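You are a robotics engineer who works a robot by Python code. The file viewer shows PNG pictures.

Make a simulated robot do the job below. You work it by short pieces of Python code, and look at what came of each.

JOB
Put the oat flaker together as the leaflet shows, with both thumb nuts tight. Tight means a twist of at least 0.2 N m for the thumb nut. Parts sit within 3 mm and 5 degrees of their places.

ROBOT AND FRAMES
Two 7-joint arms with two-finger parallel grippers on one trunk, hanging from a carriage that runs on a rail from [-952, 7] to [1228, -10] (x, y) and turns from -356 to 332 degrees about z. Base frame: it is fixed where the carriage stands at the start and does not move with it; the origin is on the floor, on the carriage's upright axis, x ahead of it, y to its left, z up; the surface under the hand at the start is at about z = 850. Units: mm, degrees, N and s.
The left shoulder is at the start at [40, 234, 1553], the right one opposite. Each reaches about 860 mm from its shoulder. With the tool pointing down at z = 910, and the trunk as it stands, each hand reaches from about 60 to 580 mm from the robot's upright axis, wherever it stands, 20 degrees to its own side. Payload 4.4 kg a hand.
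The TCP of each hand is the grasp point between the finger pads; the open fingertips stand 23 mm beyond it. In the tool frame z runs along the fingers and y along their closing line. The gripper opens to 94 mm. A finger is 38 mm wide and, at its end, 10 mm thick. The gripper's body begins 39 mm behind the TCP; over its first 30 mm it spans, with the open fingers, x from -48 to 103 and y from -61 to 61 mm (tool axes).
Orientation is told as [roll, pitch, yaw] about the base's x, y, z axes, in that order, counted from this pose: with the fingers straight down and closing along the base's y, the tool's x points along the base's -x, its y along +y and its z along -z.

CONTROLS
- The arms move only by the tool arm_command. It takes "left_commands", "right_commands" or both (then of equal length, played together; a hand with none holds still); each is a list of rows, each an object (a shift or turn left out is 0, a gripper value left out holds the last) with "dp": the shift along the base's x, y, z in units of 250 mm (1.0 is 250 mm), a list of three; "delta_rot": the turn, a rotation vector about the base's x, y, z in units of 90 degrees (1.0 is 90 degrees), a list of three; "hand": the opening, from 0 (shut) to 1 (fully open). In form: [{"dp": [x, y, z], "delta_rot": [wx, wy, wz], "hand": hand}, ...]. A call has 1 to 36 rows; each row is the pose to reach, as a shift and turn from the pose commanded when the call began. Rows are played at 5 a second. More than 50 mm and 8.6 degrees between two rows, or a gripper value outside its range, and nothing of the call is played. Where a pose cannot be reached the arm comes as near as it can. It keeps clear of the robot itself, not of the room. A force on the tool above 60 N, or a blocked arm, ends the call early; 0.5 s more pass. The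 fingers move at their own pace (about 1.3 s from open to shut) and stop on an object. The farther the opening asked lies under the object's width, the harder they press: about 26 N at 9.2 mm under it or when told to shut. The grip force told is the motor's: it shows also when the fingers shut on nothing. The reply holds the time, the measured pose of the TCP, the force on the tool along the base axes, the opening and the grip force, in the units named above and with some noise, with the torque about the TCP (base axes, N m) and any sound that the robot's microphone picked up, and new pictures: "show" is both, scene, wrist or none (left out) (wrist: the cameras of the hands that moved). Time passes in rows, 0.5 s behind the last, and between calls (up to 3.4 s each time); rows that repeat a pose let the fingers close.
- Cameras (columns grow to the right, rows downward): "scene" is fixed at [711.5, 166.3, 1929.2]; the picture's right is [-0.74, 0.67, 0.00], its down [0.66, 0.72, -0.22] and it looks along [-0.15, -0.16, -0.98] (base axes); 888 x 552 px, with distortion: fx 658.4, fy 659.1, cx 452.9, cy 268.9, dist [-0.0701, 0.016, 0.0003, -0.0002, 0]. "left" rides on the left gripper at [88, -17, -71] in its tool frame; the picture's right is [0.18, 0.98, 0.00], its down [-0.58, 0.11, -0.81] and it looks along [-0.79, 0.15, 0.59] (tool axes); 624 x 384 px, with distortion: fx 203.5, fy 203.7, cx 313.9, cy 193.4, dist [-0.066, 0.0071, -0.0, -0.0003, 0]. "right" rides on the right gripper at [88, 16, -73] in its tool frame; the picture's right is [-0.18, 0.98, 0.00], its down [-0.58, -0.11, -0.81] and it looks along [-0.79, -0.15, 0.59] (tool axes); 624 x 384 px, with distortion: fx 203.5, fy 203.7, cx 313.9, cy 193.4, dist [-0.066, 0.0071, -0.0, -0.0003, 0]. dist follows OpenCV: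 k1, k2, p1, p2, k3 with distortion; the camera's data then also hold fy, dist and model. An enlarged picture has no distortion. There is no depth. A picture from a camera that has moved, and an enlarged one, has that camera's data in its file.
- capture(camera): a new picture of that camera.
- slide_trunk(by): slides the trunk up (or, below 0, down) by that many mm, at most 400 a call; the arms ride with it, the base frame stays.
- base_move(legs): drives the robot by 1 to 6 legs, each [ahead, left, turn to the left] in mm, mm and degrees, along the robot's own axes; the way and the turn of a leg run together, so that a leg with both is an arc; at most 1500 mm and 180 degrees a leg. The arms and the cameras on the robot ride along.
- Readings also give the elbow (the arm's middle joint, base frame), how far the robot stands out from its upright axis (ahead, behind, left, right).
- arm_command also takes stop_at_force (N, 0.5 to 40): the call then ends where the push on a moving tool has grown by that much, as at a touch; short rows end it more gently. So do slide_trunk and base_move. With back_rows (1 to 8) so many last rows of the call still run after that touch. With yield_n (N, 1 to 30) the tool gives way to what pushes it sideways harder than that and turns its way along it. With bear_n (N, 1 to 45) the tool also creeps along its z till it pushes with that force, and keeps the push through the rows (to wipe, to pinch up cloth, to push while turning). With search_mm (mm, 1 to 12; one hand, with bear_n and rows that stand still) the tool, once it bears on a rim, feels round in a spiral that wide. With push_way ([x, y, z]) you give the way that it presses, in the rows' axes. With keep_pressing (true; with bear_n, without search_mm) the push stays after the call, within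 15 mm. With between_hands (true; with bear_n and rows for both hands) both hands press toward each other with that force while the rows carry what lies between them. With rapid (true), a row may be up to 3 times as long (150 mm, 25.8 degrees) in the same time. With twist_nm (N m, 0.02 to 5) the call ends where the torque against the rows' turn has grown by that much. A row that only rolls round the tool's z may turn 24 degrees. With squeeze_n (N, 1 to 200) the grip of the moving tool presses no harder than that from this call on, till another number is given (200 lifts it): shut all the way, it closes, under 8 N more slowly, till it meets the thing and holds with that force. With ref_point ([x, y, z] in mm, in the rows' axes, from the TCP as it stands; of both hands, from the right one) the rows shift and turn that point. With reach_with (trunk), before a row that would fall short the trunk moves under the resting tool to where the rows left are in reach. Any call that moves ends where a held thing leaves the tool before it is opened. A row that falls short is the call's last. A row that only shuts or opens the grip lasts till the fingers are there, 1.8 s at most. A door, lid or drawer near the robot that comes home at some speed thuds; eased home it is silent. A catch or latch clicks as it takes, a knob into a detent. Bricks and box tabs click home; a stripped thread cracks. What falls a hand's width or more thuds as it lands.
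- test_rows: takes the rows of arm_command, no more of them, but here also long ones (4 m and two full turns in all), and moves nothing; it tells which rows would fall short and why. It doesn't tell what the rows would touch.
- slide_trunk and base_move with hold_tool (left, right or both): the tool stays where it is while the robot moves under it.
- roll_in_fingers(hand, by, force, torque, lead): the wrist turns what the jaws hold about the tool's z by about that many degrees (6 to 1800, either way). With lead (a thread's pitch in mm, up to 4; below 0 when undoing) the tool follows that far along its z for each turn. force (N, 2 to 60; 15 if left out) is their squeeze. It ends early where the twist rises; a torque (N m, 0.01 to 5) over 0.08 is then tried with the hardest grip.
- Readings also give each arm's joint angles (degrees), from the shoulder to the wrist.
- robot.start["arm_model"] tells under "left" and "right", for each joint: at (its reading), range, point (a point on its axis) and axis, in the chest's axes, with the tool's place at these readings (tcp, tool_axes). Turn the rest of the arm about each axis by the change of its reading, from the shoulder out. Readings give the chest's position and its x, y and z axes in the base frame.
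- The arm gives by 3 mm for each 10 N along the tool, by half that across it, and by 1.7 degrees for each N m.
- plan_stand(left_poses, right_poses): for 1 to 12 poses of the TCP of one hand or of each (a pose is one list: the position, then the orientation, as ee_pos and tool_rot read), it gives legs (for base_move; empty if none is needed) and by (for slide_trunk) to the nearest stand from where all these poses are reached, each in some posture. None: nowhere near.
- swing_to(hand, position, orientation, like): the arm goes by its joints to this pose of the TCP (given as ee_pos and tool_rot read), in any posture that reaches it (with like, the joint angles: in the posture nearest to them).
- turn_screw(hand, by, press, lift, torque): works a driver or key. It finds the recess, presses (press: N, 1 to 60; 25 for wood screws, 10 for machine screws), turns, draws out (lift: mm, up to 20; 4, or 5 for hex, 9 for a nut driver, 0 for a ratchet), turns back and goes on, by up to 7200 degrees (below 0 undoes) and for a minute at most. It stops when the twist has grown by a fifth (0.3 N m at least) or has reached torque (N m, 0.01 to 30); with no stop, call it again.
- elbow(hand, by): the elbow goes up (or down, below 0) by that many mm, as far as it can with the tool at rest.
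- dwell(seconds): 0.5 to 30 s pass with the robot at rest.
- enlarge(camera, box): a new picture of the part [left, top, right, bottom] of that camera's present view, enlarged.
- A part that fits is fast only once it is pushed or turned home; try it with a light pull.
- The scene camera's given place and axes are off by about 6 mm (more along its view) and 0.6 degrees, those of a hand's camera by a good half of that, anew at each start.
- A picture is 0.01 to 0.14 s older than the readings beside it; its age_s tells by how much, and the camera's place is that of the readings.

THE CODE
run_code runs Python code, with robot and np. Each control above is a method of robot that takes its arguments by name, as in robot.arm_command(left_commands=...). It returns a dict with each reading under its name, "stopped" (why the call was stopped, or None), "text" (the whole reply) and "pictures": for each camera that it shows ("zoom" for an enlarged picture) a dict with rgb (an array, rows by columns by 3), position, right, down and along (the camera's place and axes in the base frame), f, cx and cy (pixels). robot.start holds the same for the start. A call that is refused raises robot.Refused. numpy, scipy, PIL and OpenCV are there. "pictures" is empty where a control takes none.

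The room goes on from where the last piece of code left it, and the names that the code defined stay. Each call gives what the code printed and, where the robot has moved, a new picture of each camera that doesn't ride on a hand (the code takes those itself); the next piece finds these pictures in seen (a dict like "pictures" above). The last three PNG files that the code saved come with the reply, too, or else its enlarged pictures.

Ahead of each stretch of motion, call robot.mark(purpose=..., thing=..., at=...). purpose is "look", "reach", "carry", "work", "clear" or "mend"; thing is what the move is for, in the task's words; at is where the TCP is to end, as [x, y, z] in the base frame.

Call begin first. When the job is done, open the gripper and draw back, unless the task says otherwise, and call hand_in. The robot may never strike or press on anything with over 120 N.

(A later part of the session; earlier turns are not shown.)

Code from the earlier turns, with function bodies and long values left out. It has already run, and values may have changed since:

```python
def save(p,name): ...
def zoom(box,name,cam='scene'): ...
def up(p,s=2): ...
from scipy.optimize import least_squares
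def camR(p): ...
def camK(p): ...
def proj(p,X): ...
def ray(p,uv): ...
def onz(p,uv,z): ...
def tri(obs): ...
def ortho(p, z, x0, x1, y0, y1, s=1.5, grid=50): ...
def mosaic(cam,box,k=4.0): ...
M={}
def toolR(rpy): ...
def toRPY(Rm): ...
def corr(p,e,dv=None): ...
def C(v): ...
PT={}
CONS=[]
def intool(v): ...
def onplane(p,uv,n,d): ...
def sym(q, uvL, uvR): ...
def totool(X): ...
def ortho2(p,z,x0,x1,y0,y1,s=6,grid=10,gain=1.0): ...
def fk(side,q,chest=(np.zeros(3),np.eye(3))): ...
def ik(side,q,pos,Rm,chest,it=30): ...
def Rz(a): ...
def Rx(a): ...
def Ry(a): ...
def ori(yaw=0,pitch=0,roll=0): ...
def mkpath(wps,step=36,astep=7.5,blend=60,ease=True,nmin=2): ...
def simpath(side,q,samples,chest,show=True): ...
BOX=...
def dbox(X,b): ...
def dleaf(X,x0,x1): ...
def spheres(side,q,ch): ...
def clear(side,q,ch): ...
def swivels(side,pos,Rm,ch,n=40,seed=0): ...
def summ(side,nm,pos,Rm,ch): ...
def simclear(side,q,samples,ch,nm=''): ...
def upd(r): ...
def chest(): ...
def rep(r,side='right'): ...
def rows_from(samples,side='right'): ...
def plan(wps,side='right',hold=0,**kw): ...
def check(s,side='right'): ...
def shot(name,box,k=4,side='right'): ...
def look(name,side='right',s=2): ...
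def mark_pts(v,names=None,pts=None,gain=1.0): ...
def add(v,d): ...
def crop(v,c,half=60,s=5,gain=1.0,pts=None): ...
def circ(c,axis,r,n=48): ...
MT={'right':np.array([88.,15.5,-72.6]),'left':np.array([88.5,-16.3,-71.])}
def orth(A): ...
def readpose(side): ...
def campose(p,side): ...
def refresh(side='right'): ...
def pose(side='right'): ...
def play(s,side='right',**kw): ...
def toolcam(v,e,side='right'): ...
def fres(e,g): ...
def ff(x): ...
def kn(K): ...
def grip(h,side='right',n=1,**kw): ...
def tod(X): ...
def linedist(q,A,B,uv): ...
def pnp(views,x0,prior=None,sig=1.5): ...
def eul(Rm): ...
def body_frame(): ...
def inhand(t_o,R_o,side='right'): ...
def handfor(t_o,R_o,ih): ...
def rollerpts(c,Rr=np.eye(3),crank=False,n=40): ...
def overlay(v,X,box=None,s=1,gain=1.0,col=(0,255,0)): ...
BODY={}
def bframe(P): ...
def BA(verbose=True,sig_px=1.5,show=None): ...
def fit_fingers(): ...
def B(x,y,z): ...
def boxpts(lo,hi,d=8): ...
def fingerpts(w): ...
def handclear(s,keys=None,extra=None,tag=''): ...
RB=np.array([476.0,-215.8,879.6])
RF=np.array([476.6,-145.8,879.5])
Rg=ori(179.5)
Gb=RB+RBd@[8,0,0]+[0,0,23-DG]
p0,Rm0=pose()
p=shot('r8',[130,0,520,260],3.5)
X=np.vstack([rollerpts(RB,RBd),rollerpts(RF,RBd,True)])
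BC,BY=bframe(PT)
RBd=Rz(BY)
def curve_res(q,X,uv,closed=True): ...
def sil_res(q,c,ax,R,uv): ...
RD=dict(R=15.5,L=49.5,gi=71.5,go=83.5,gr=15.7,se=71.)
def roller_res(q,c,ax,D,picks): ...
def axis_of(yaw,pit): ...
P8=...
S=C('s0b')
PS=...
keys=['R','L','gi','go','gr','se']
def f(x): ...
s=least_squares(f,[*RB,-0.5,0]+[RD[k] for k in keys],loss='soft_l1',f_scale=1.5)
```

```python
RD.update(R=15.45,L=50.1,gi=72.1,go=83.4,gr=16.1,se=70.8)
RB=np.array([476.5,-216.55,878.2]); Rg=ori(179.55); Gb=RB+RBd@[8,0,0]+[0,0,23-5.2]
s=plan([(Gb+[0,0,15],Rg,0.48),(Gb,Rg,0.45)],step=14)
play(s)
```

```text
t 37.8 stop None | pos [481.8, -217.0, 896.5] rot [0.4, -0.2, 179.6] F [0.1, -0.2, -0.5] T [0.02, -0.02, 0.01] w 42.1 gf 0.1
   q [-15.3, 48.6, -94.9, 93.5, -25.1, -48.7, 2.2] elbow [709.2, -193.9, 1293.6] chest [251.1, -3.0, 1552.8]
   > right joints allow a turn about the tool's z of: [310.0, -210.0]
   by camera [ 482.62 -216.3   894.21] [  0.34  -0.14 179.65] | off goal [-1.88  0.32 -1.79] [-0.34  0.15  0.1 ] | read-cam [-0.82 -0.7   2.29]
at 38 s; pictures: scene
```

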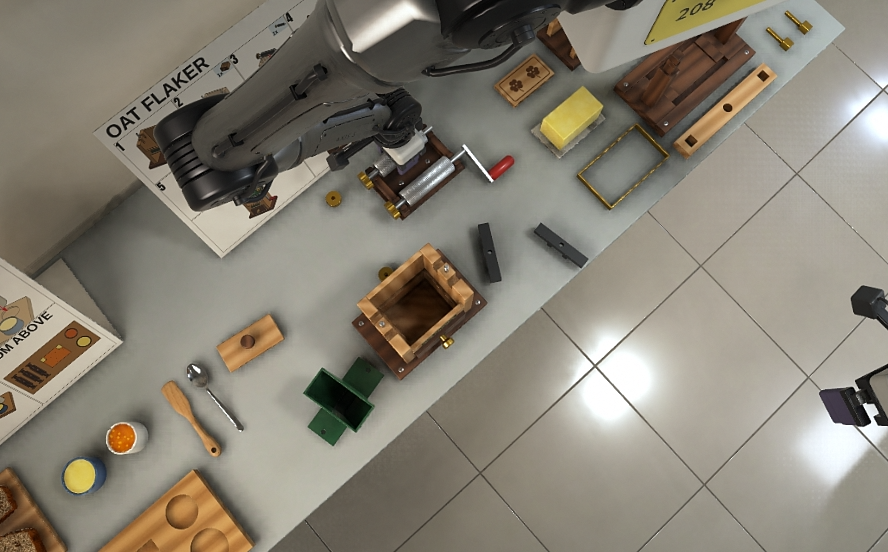

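```python
p=shot('r9',[170,0,480,250],3.5)
def rollerpts(c,ax,crank=False,n=60):
    D=RD; return np.vstack([circ(c+ax*u,ax,r,n) for u,r in[(D['L'],D['R']-1),(D['L'],5),(-D['L']+1,D['R']),(D['gi'],D['gr']),(D['go'],D['gr']),(-D['se'] if not crank else -86,5)]])
ax=axis_of(-0.45,0)
X=np.vstack([rollerpts(RB,ax),[PT['crS1'],PT['crS2']]]); save(overlay('r9',X,[0,0,p['rgb'].shape[1],p['rgb'].shape[0]],gain=1.3),'a.png')
```

```text
at 38 s; pictures: a.png
```

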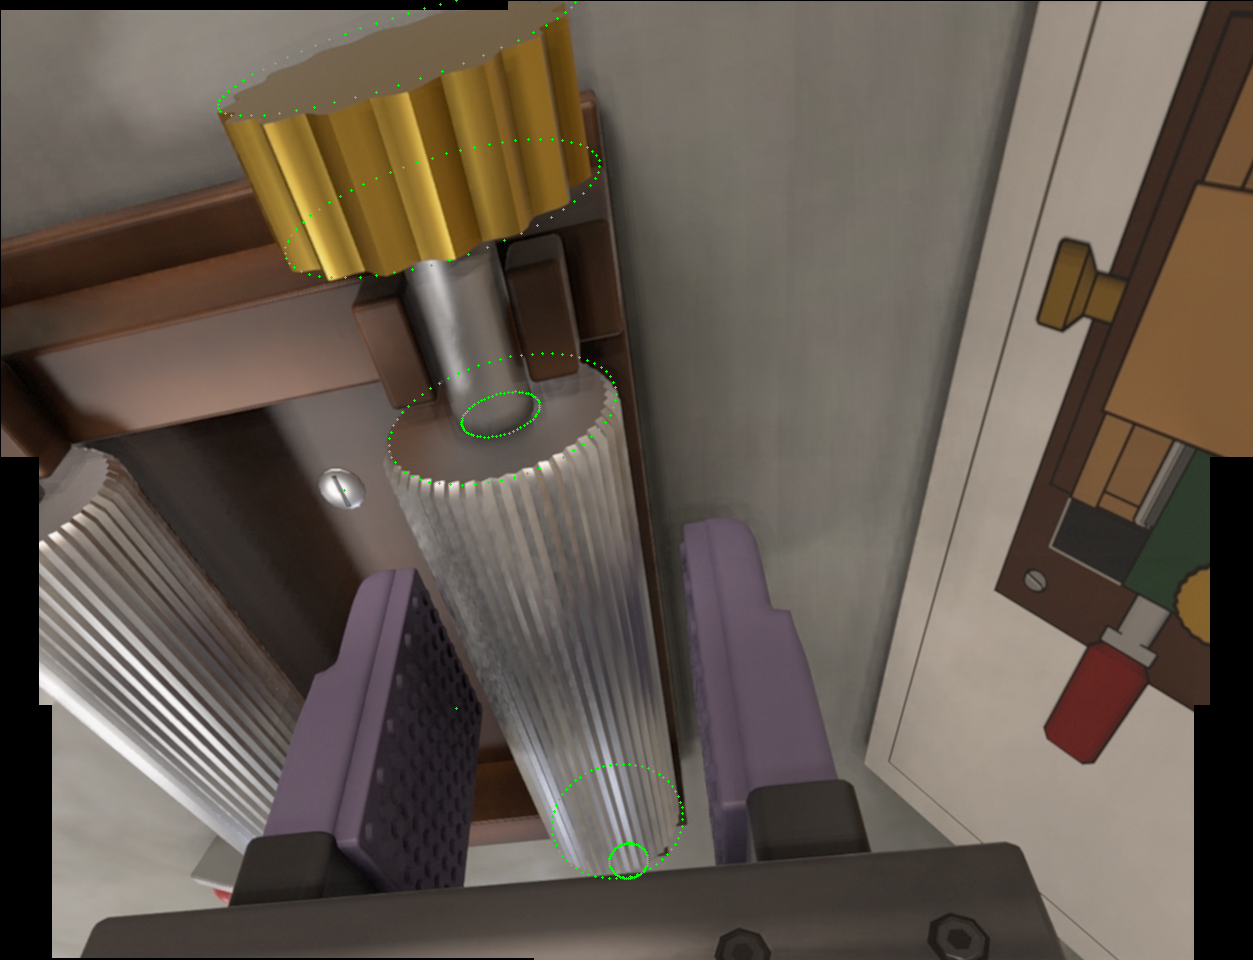

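```python
robot.mark(purpose='carry',thing='plain roller',at=B(8,-4,991).tolist())
p0,Rm0=pose(); p1=p0+[0.5,-0.2,1.0]
s=[(p1,Rm0,0.36),(p1,Rm0,0.0),(p1,Rm0,0.0)]+mkpath([(p1,Rm0,0.),(p1+[0,0,35],Rm0,0.)],step=12)
s+= [s[-1]]*2
play(s); p=shot('r10',[170,0,480,250],3.5)
t,Rm=pose(); c=t+Rm@(Rm0.T@(RB-p1)); print(Rm0.T@(RB-p1))
save(overlay('r10',rollerpts(c,ax),[0,0,p['rgb'].shape[1],p['rgb'].shape[0]],gain=1.3),'a.png')
```

```text
t 40.2 stop None | pos [482.0, -220.4, 930.8] rot [0.4, -0.2, 179.6] F [-0.1, -0.6, -6.6] T [0.0, -0.01, 0.03] w 30.2 gf 26.2
   q [-16.7, 52.5, -95.0, 101.3, -25.7, -52.7, 1.1] elbow [725.8, -199.5, 1311.6] chest [251.0, -2.8, 1552.8]
   > left_mean force: [0.0, -0.25, 0.36]
   > right_mean force: [-0.26, 0.35, -5.95]
   > right joints allow a turn about the tool's z of: [260.0, -200.0]
   by camera [ 482.8  -218.6   931.49] [  0.32  -0.26 179.53] | off goal [-0.32 -2.1   1.28] [ 0.02  0.12 -0.11] | read-cam [-0.8  -1.8  -0.69]
[-6.57 -0.01 17.02]
at 40 s; pictures: scene, a.png
```

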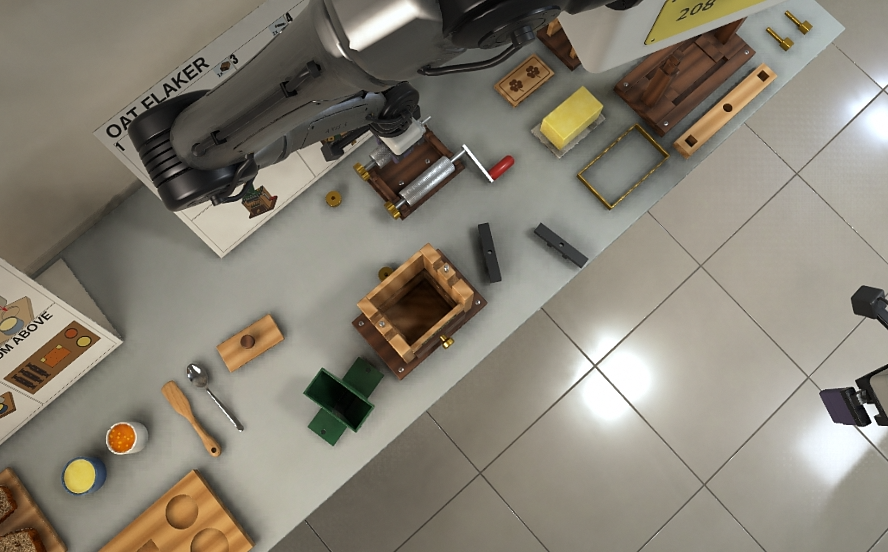

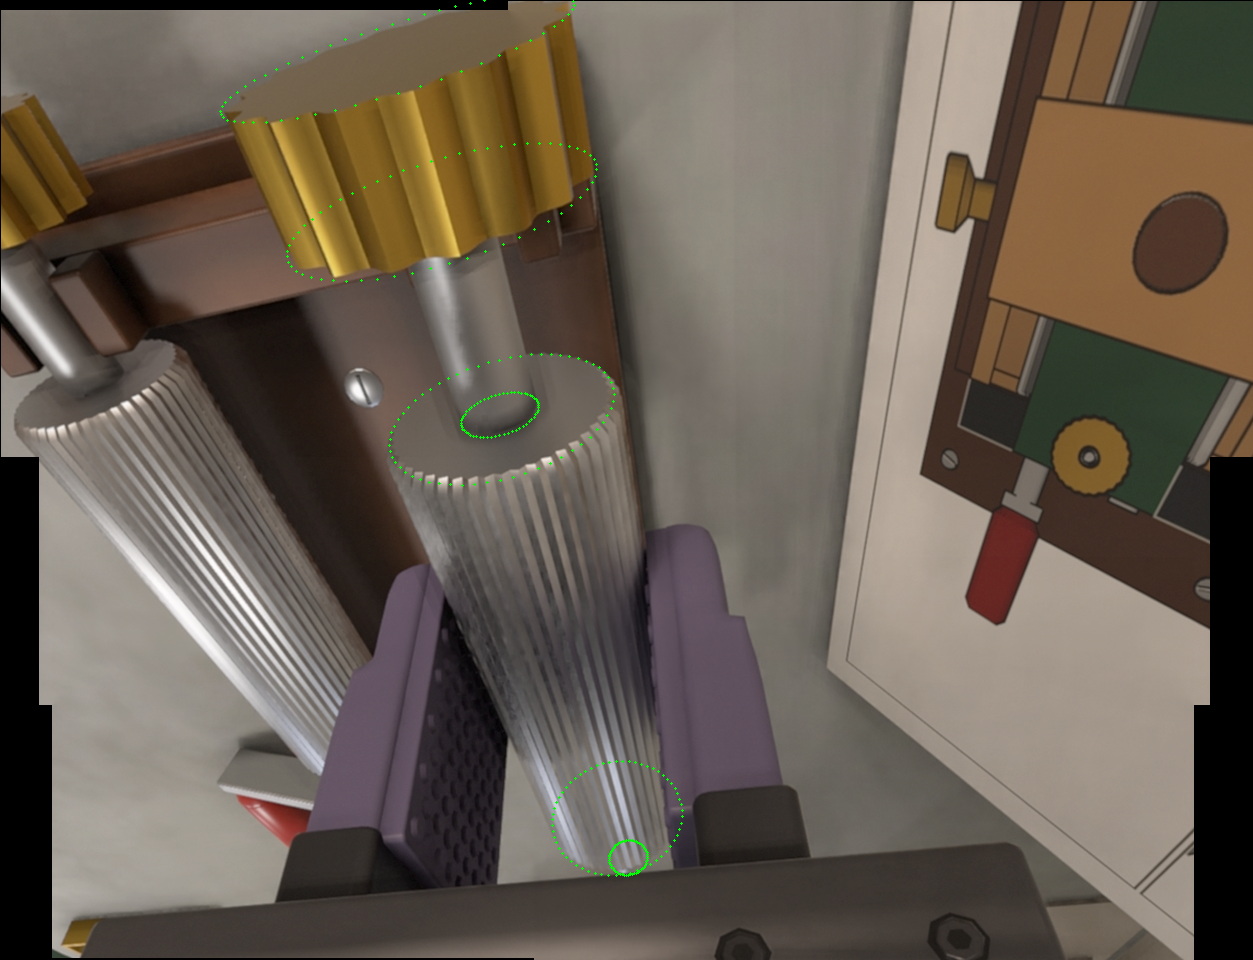

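```python
BOX.pop('body'); BOX.update(wallR=([564.5,-40,849],[582.7,60.7,997.8]),wallL=([684.6,-41,849],[702.8,59.6,997.8]),back=([582,-40.6,849],[685,-32,997.8]),panel=([582,51.5,915],[685,60.4,952]))
IH=(np.array([-6.55,0,17.0]),Rm0.T@RBd)
def Rroll(a): return RBd@Rx(-a)
rp=np.vstack([circ([u,0,0],[1,0,0],r,16) for u,r in[(-71,5),(-60,5)]+[(u,15.5) for u in np.linspace(-50,50,11)]+[(60,5),(72,16),(83,16)]])
def held(P,ih): return ih[0]+P@ih[1].T
w=[handfor([490,-200,990],Rroll(8),IH),handfor([575,-110,1062],Rroll(28),IH),handfor(B(0,-18,1066),Rroll(45),IH),handfor(B(0,-16,1024),Rroll(45),IH)]
s=plan(w,step=28,astep=6,blend=[0,50,50,22,0]); check(s); handclear([(p,Rm,0.33) for p,Rm,h in s],extra=held(rp,IH))
```

```text
16 rows; every row is in reach
  sim err 0.0 q [ 23.  61. -85. 109.  66. -89. -54.] elb [ 809.  -62. 1363.] clr 115 wallL
 12cradl 31cradl 57cradl 78cradl 95cradl 86wallR 81back 74back 63back 53back 47back 43studR 30studL 14studR 7studR 7studR
at 40 s; pictures: scene
```

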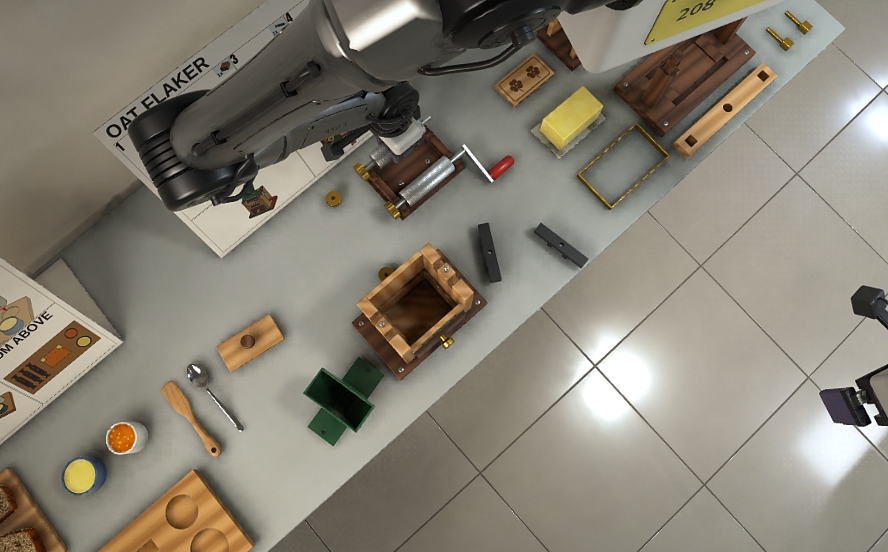

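```python
w[-1]=handfor(B(0,-17,1026),Rroll(45),IH)
s=plan(w,step=28,astep=6,blend=[0,50,50,22,0]); play(s)
p=shot('r11',[130,0,520,260],3.5)
def seg(a,b,d=2): a=np.array(a,float); b=np.array(b,float); return a+np.linspace(0,1,max(2,int(np.linalg.norm(b-a)/d)))[:,None]*(b-a)
def bodypts(ZT=997.7):
    L=[]
    for sx in(-1,1):
        for y0,y1 in[(-50,-21.8),(-10.2,10.2),(21.8,50)]:
            c=[(51*sx,y0),(69*sx,y0),(69*sx,y1),(51*sx,y1)]
            for i in range(4): L.append(seg(B(*c[i],ZT),B(*c[(i+1)%4],ZT)))
        L.append(circ(B(60*sx,0,1027),[0,0,1],2.4,12)); L.append(circ(B(60*sx,0,ZT),[0,0,1],3,12))
    return np.vstack(L)
def heldpose(ih): t,Rm=pose(); return t+Rm@ih[0],Rm@ih[1]
def inB(X): return RBd.T@(np.array(X)-BC)
c,Rr=heldpose(IH); print(inB(c),eul(RBd.T@Rr))
save(overlay('r11',np.vstack([rollerpts(c,Rr[:,0]),bodypts()]),[0,0,p['rgb'].shape[1],p['rgb'].shape[0]],gain=1.2),'a.png')
```

```text
t 43.8 stop None | pos [637.8, 4.5, 1038.9] rot [45.3, 0.0, 179.3] F [0.0, -0.7, -6.7] T [0.07, 0.03, -0.03] w 30.2 gf 25.8
   q [22.5, 61.4, -84.7, 109.4, 65.6, -88.9, -53.1] elbow [809.5, -64.9, 1362.5] chest [251.0, -1.5, 1551.9]
   > right joints allow a turn about the tool's z of: [230.0, -120.0]
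   by camera [ 638.47    3.79 1038.23] [ 45.22   0.11 179.49] | off goal [-1.7  -1.18  0.3 ] [ 0.12 -0.32 -0.01] | read-cam [-0.67  0.71  0.67]
[  -1.62  -18.17 1026.24] [-44.88  -0.32  -0.01]
at 44 s; pictures: scene, a.png
```

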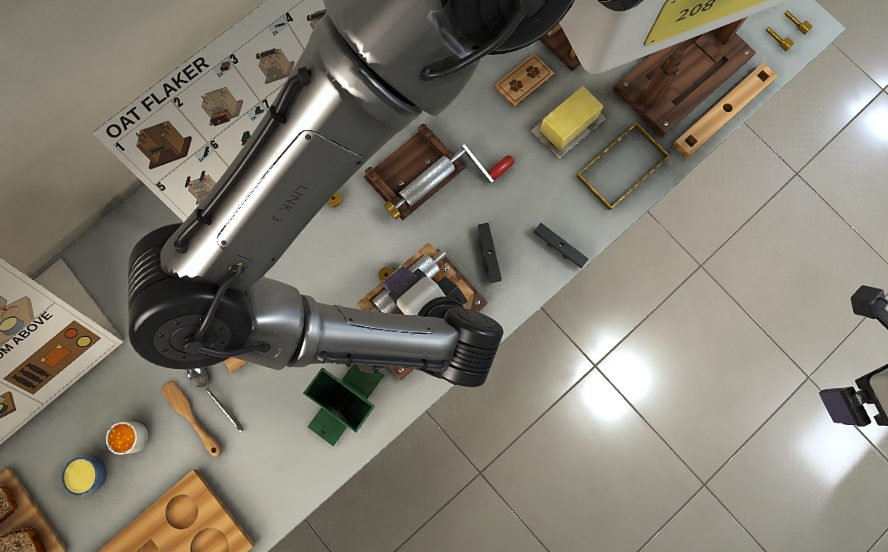

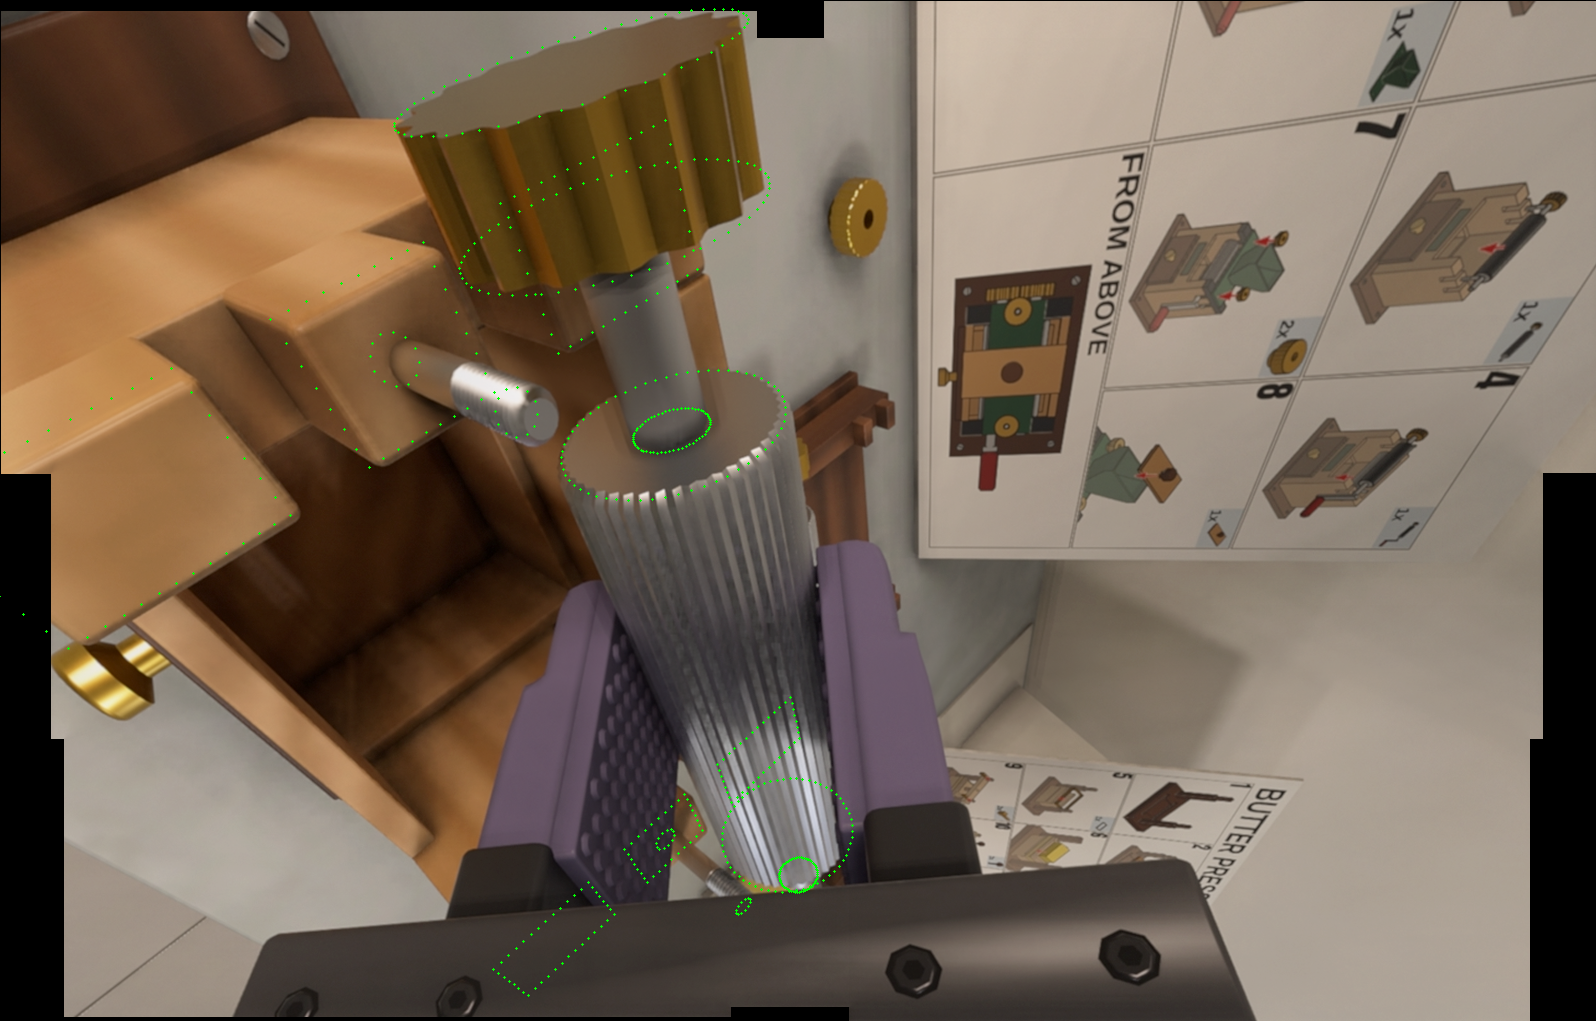

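```python
save(crop('r11',(380,400),200,3,1.3),'a.png'); save(crop('r11',(700,850),80,6,1.3),'b.png')
```

```text
at 44 s; pictures: a.png, b.png
```

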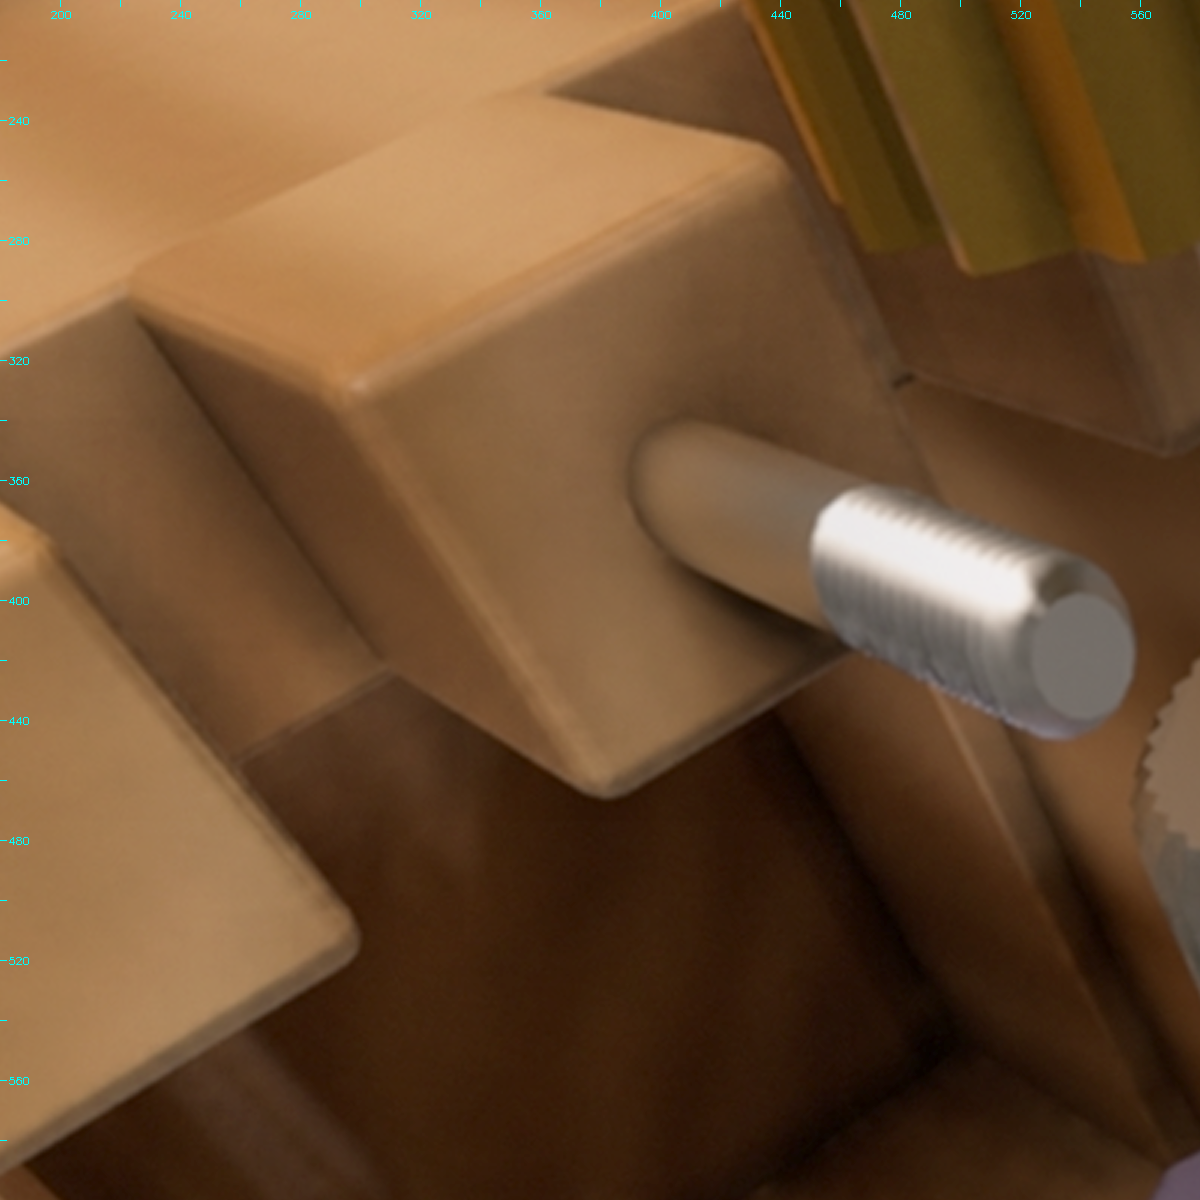

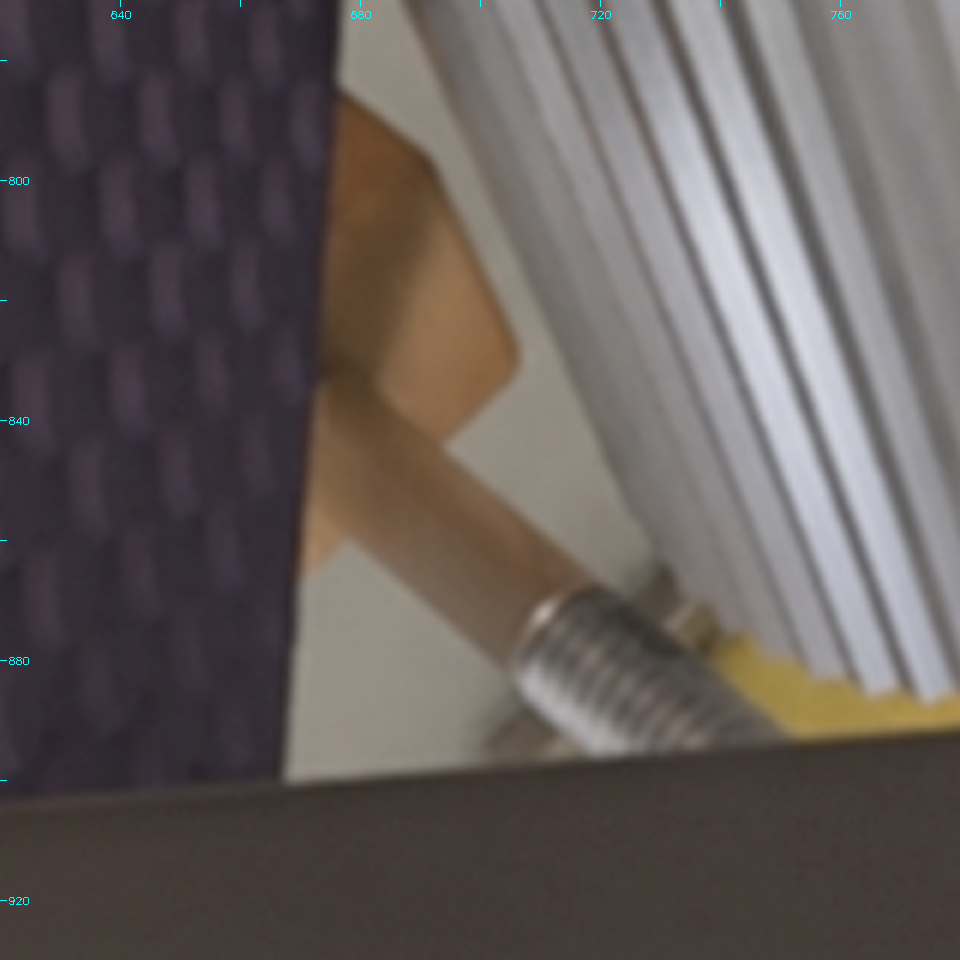

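```python
SIGV=np.array([.3,.3,.3,.04,.04,.04])
BODY.update(mLof=(68.7,10,997),mLob=(68.7,-10,997),mLif=(51.3,10,997),fLib=(51.3,22.1,997),mRib=(-51.3,-10,997),mRob=(-68.7,-10,997),sLb=(60,0,997.5))
add('r11',dict(studL=(540.7,418.7),sLb=(412,365),mLof=(298,330),mLob=(438,252),mLif=(381,464),fLib=(299,514),mRib=(691,797),mRob=(706,830),scrC=(268,34),nut1=(868,218)))
CONS.append(lambda P,c:np.array([P[k][2]-P['sLb'][2]+0.3 for k in('mLof','mLob','mLif','fLib','mRib','mRob')]+[(P[k][2]-P['sLb'][2]+0.3)/3 for k in('wLb','wRb','wLf')])/0.25)
s=BA(show=['studL','studR','sLb','nut1','nut2','scrC','cap1','hRb'])
BC,BY=bframe(PT); RBd=Rz(BY); cf,cb=fit_fingers()
ZT=PT['sLb'][2]; print(ZT)
save(overlay('r11',np.vstack([bodypts(ZT)]),[0,100,900,1000],gain=1.2),'a.png')
```

```text
scene [2.73, -4.67, -0.25, -0.2, 0.23, -0.14] +- [2.08, 2.12, 1.84, 0.12, 0.12, 0.09]
left [-0.32, 5.0, -3.87, -0.09, -0.61, -0.03] +- [0.98, 0.99, 0.93, 0.11, 0.11, 0.1]
right [2.51, -2.3, -1.01, -0.16, -0.3, 0.07] +- [0.29, 0.46, 0.49, 0.06, 0.05, 0.06]
scrC [716.5  -40.32 865.18] sd [0.32 0.38 0.58] {'s0': 1.7, 'r0': 0.9, 'r1': 0.5, 'r4': 0.7, 'r11': 1.1}
studR [ 573.77   10.65 1028.84] sd [0.3  0.46 0.61] {'s0': 2.1, 'l0': 0.6, 'r0': 1.3}
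studL [ 693.65    9.53 1029.96] sd [0.29 0.38 0.54] {'s0': 1.3, 'l0': 1.2, 'r0': 2.0, 'r1': 1.1, 'r11': 1.5}
nut1 [ 612.7  -234.74  867.9 ] sd [0.34 0.33 0.67] {'s0': 0.9, 'l0': 0.5, 'r0': 0.4, 'r2': 1.6, 'r4': 1.5, 'r11': 2.2}
nut2 [632.76 -74.08 868.06] sd [0.36 0.46 0.68] {'s0': 0.7, 'r0': 0.6, 'r2': 0.7, 'r4': 0.3}
cap1 [481.17  13.75 876.3 ] sd [0.55 0.63 1.85] {'s0': 0.4, 'l0': 0.3}
hRb [803.79 -17.26 926.52] sd [0.38 0.47 0.69] {'s0': 0.3, 'l0': 0.6, 'r0': 1.4, 'r1': 0.3}
sLb [693.58   9.54 999.98] sd [0.3  0.39 0.55] {'r11': 0.4}
{'l0': [-0.0, 0.07, -0.03, -0.0, -0.01, -0.0], 'r0': [-0.13, 0.13, 0.17, -0.01, -0.03, 0.0], 'r1': [0.42, -0.04, -0.28, 0.03, 0.02, -0.01], 'r2': [-0.24, 0.0, 0.1, -0.0, -0.0, -0.01], 'r4': [-0.09, -0.03, 0.17, -0.0, 0.0, 0.0], 'r7': [0.45, -0.05, -0.05, 0.0, 0.01, 0.01], 'r8': [-0.18, 0.14, 0.04, -0.01, -0.01, -0.01], 'r11': [-0.18, -0.19, -0.16, -0.0, 0.01, 0.02]} cost 48.3
body (array([633.74,  10.17,   0.  ]), np.float64(-0.5842954992574325)) cam in tool [ 88.57  18.86 -72.06]
cam in finger frame [ 87.73  18.97 -69.83] by BA [ 88.57  18.86 -72.06] cost 14.903449513620513 MT would be [ 86.06  16.11 -71.08]
999.980762533147
at 44 s; pictures: a.png
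```

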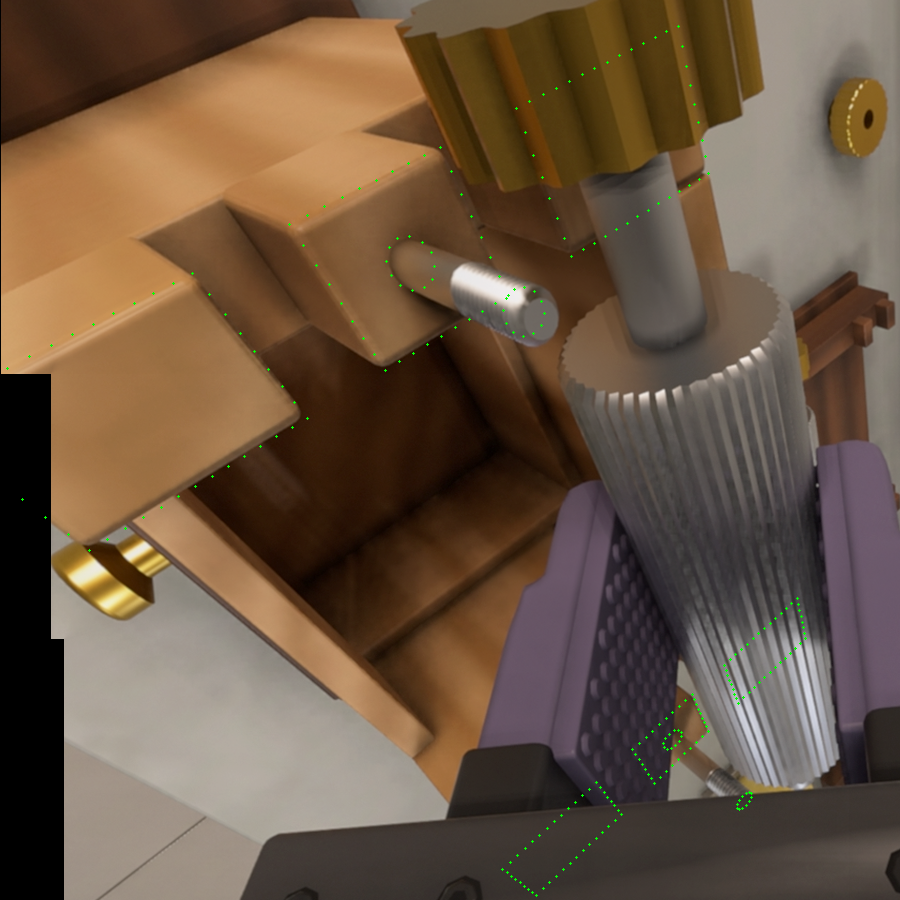

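```python
MT['right']=MT['right']+cf-cb
for k in('wallR','wallL','back'): BOX[k][1][2]=1000
for k in('studR','studL'): BOX[k][1][2]=1030
save(crop('r11',(680,380),170,3,1.3),'a.png'); save(crop('r11',(770,780),120,4,1.3),'b.png')
```

```text
at 44 s; pictures: a.png, b.png
```

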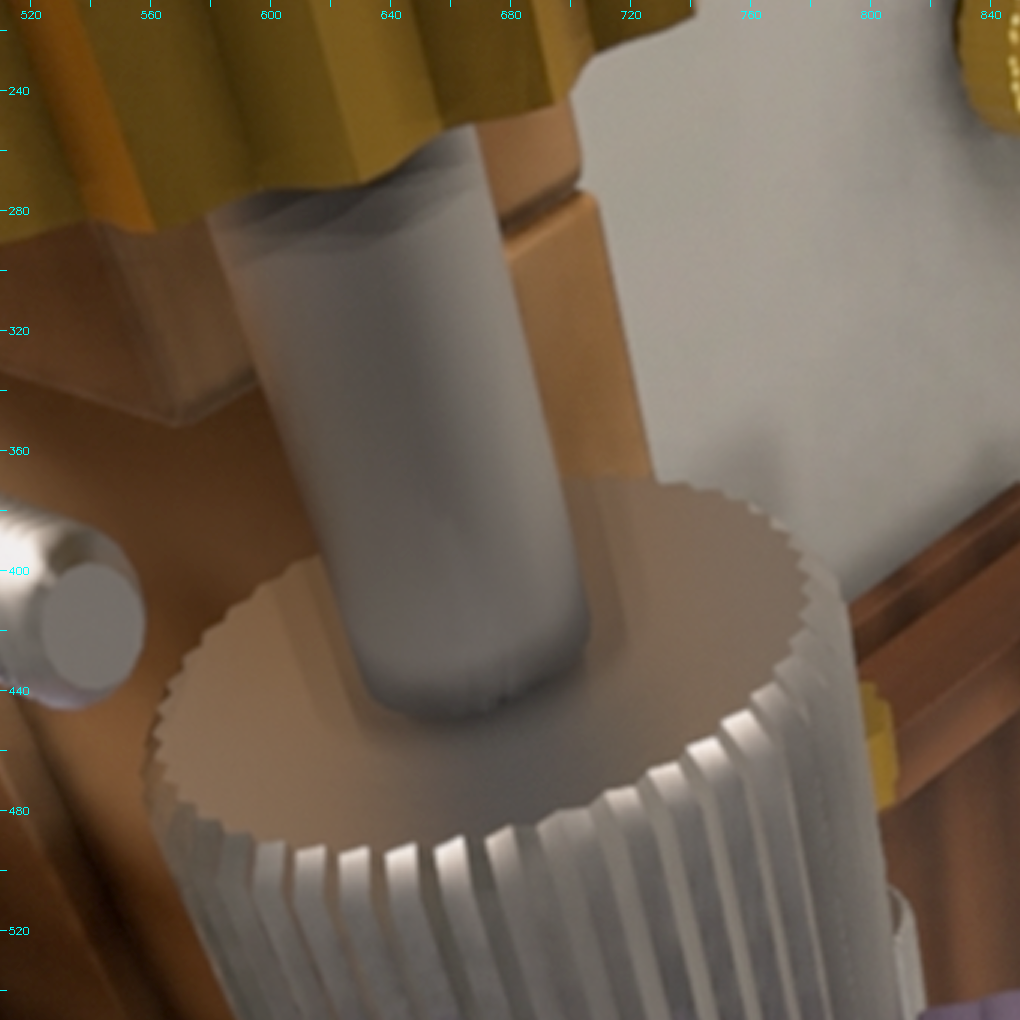

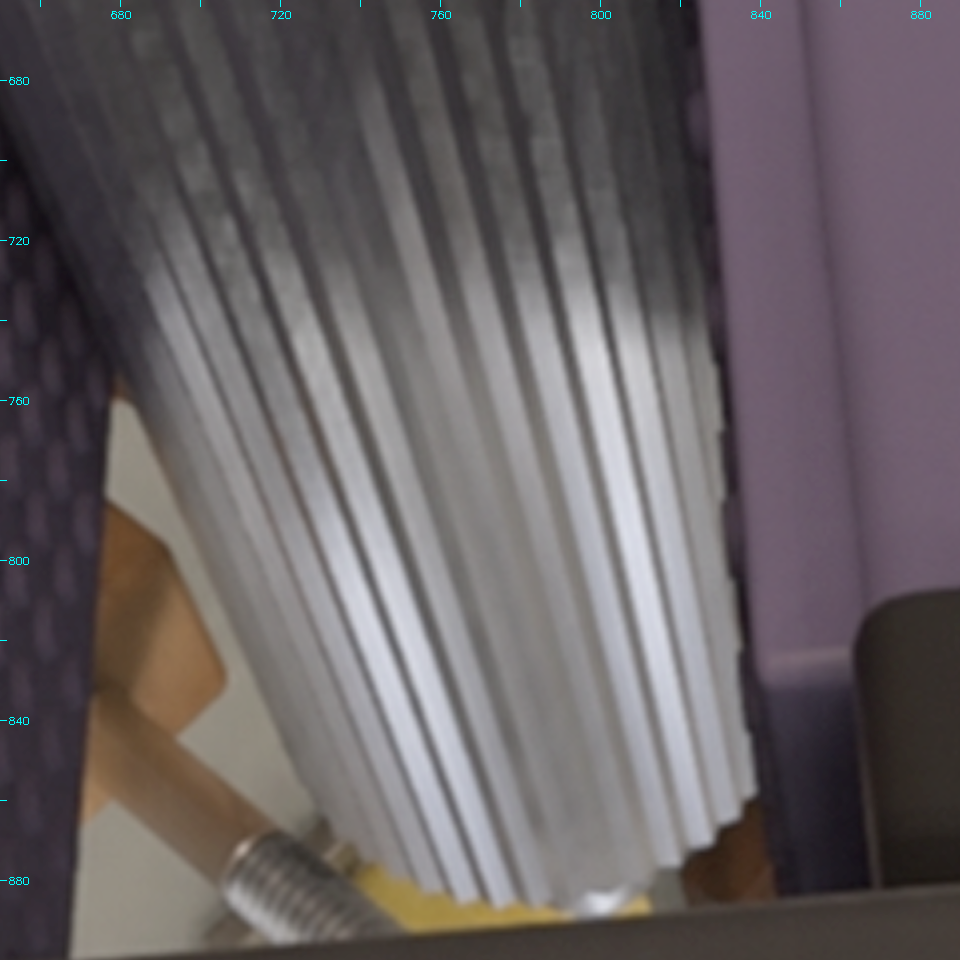

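```python
def fit_roller(v,picks,c0,yaw0=-0.5):
    q=C(v)
    def f(x): return np.array(roller_res(q,x[:3],axis_of(x[3],x[4]),RD,picks))
    s=least_squares(f,[*c0,yaw0,0],loss='soft_l1',f_scale=1.5); print('res',s.fun.round(1),'sd',np.sqrt(np.diag(np.linalg.inv(s.jac.T@s.jac))))
    return s.x[:3],s.x[3],s.x[4]
P11=dict(j=[(663.3,449.3),(696.7,435),(635,442.3)],e=[(613.3,492.7),(660,490),(717.3,473.3),(756.7,447.3),(779.3,406.7),(740,371.7),(586,412),(562.7,455)],
 sil=[(568.3,505),(587.3,546.7),(795,430),(805,503.3),(690,775),(725,852.5)],fe=[(766.3,885.5),(817.5,876.5),(833.8,865),(775,887)],ssil=[(580,285),(617.3,395),(668.7,253.3),(696.7,366.7)],gi=[(630,272.3),(561.7,287.3),(699,244.3)])
c,Rr=heldpose(IH); print(inB(c),eul(RBd.T@Rr))
c,yw,pt=fit_roller('r11',P11,c); print(inB(c),yw-BY,pt)
Rr=Rz(yw)@Ry(-pt)@Rx(eul(Rr)[0]); IH=inhand(c,Rr); print(IH[0],eul(IH[1]))
```

```text
[  -0.88  -16.74 1027.74] [-44.88  -0.32   0.07]
res [ 1.7  0.6 -0.3 -0.7 -1.2 -0.  -0.8 -2.2 -1.5  1.  -1.8  2.6  2.   1.5
  1.   0.1 -0.7 -0.2 -0.6  0.3  0.2  0.6  0.2  0.5  1.2  0.5 -0.8  0.4] sd [0.16 0.12 0.17 0.11 0.14]
[  -1.14  -17.68 1026.12] -0.14438867649815557 0.06955264618372128
[-6.81 -0.49 18.82] [-179.66   -0.19    0.13]
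at 44 s; pictures: none, as the robot has not moved
```

```python
def goto_obj(c,Rr,ih,step=6,hold=0,**kw):
    s=plan([handfor(c,Rr,ih)],step=step,hold=hold); r=play(s,**kw)
    c2,R2=heldpose(ih); print('   OBJ in body',inB(c2),eul(RBd.T@R2)); return r
r=goto_obj(B(0,-16,1017.5),Rroll(45),IH,step=5,stop_at_force=3)
c,_=heldpose(IH); e=inB(c)
if r['stopped'] is None and abs(e[0])<0.9 and abs(e[1]+16)<2:
    r=goto_obj(B(0,-16,1007),Rroll(45),IH,step=5,stop_at_force=3)
p=shot('r12',[130,0,520,260],3.5); c,Rr=heldpose(IH)
save(overlay('r12',np.vstack([rollerpts(c,Rr[:,0]),bodypts(ZT)]),[100,0,1100,1000],gain=1.2),'a.png')
```

```text
t 44.9 stop None | pos [640.1, 5.8, 1030.2] rot [45.2, 0.0, 179.4] F [0.0, -0.4, -6.2] T [0.06, 0.01, -0.01] w 30.2 gf 26.0
   q [22.3, 60.6, -84.8, 107.8, 65.3, -88.4, -53.9] elbow [809.3, -62.4, 1358.5] chest [250.9, -1.5, 1551.9]
   > right joints allow a turn about the tool's z of: [230.0, -120.0]
   by camera [ 639.8     7.21 1031.6 ] [ 45.14   0.03 179.45] | off goal [-0.66  0.04  0.52] [ 0.2   0.01 -0.19] | read-cam [ 0.3  -1.41 -1.4 ]
   OBJ in body [  -0.71  -15.9  1017.98] [-44.8    0.01  -0.19]
t 46.3 stop stopped in row 4 (right hand): the force on the tool changed by as much as was asked; the commanded pose now lies on the row's line, as far along as the tool got | pos [640.6, 6.7, 1023.3] rot [45.6, 0.2, 179.8] F [-0.4, -0.3, -4.3] T [0.12, -0.01, -0.02] w 30.2 gf 26.2
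   q [22.2, 59.8, -84.9, 106.2, 65.1, -88.4, -54.6] elbow [807.3, -60.4, 1354.0] chest [251.0, -1.6, 1551.9]
   > right joints allow a turn about the tool's z of: [240.0, -120.0]
   > stopped in row 4 (right hand): the force on the tool changed by as much as was asked; the commanded pose now lies on the row's line, as far along as the tool got
   by camera [ 642.67    7.02 1025.76] [ 45.67   0.16 179.79] | off goal [ 2.21 -0.14  5.18] [-0.33 -0.12  0.15] | read-cam [-2.07 -0.32 -2.46]
   OBJ in body [   2.27  -16.22 1012.24] [-45.33  -0.12   0.15]
at 46 s; pictures: scene, a.png
```

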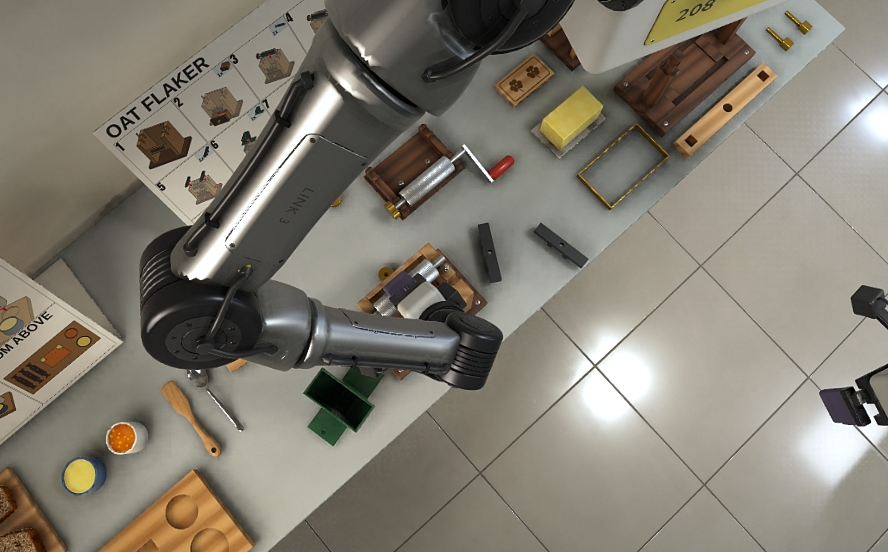

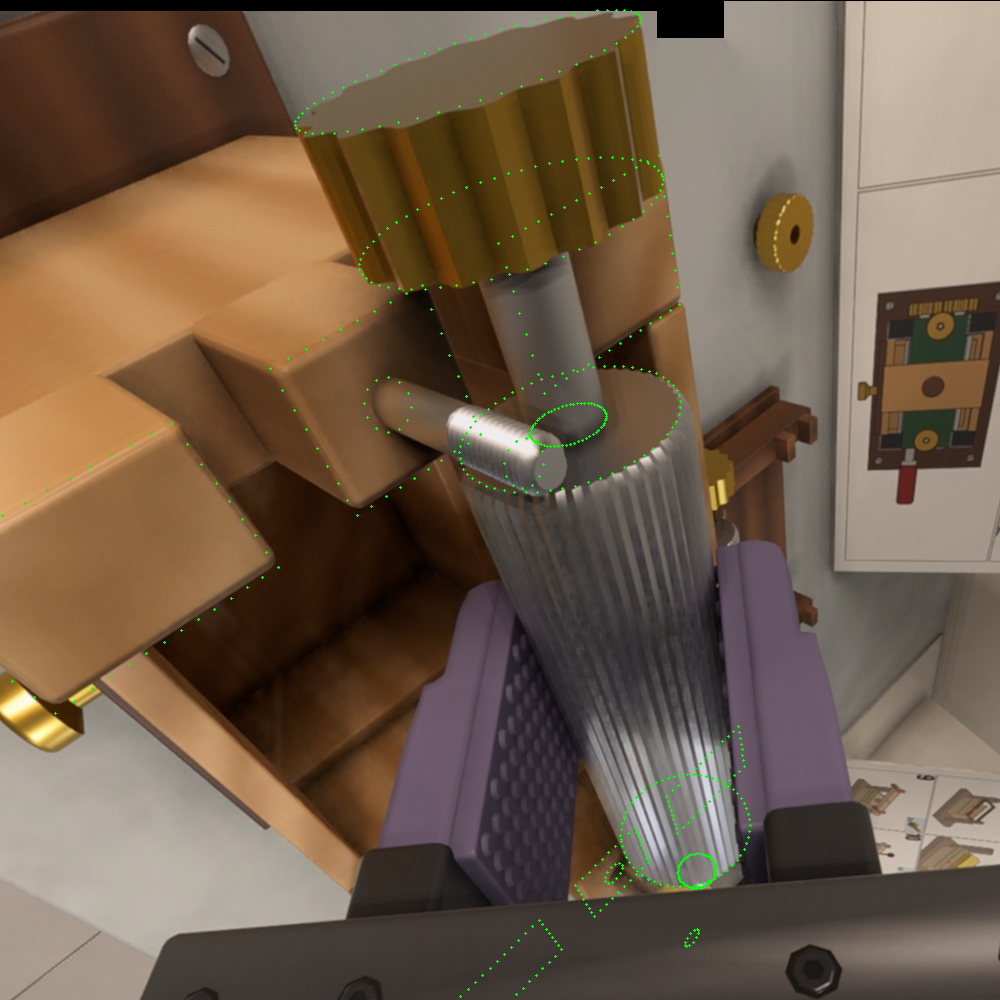

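```python
def meanFT(n=4,side='right'):
    F=[];T=[]
    for i in range(n):
        r=robot.dwell(seconds=0.5); upd(r); F.append(r[side+'_mean force']); T.append(r[side+'_ft_torque'])
    return np.mean(F,0),np.mean(T,0)
save(crop('r12',(480,420),220,3,1.3),'a.png'); save(crop('r12',(720,860),80,6,1.3),'b.png')
M['s12']=mosaic('scene',[350,225,490,345],6); save(ortho2(C('s12'),1006,550,730,-50,50,7),'c.png')
```

```text
at 46 s; pictures: a.png, b.png, c.png
```

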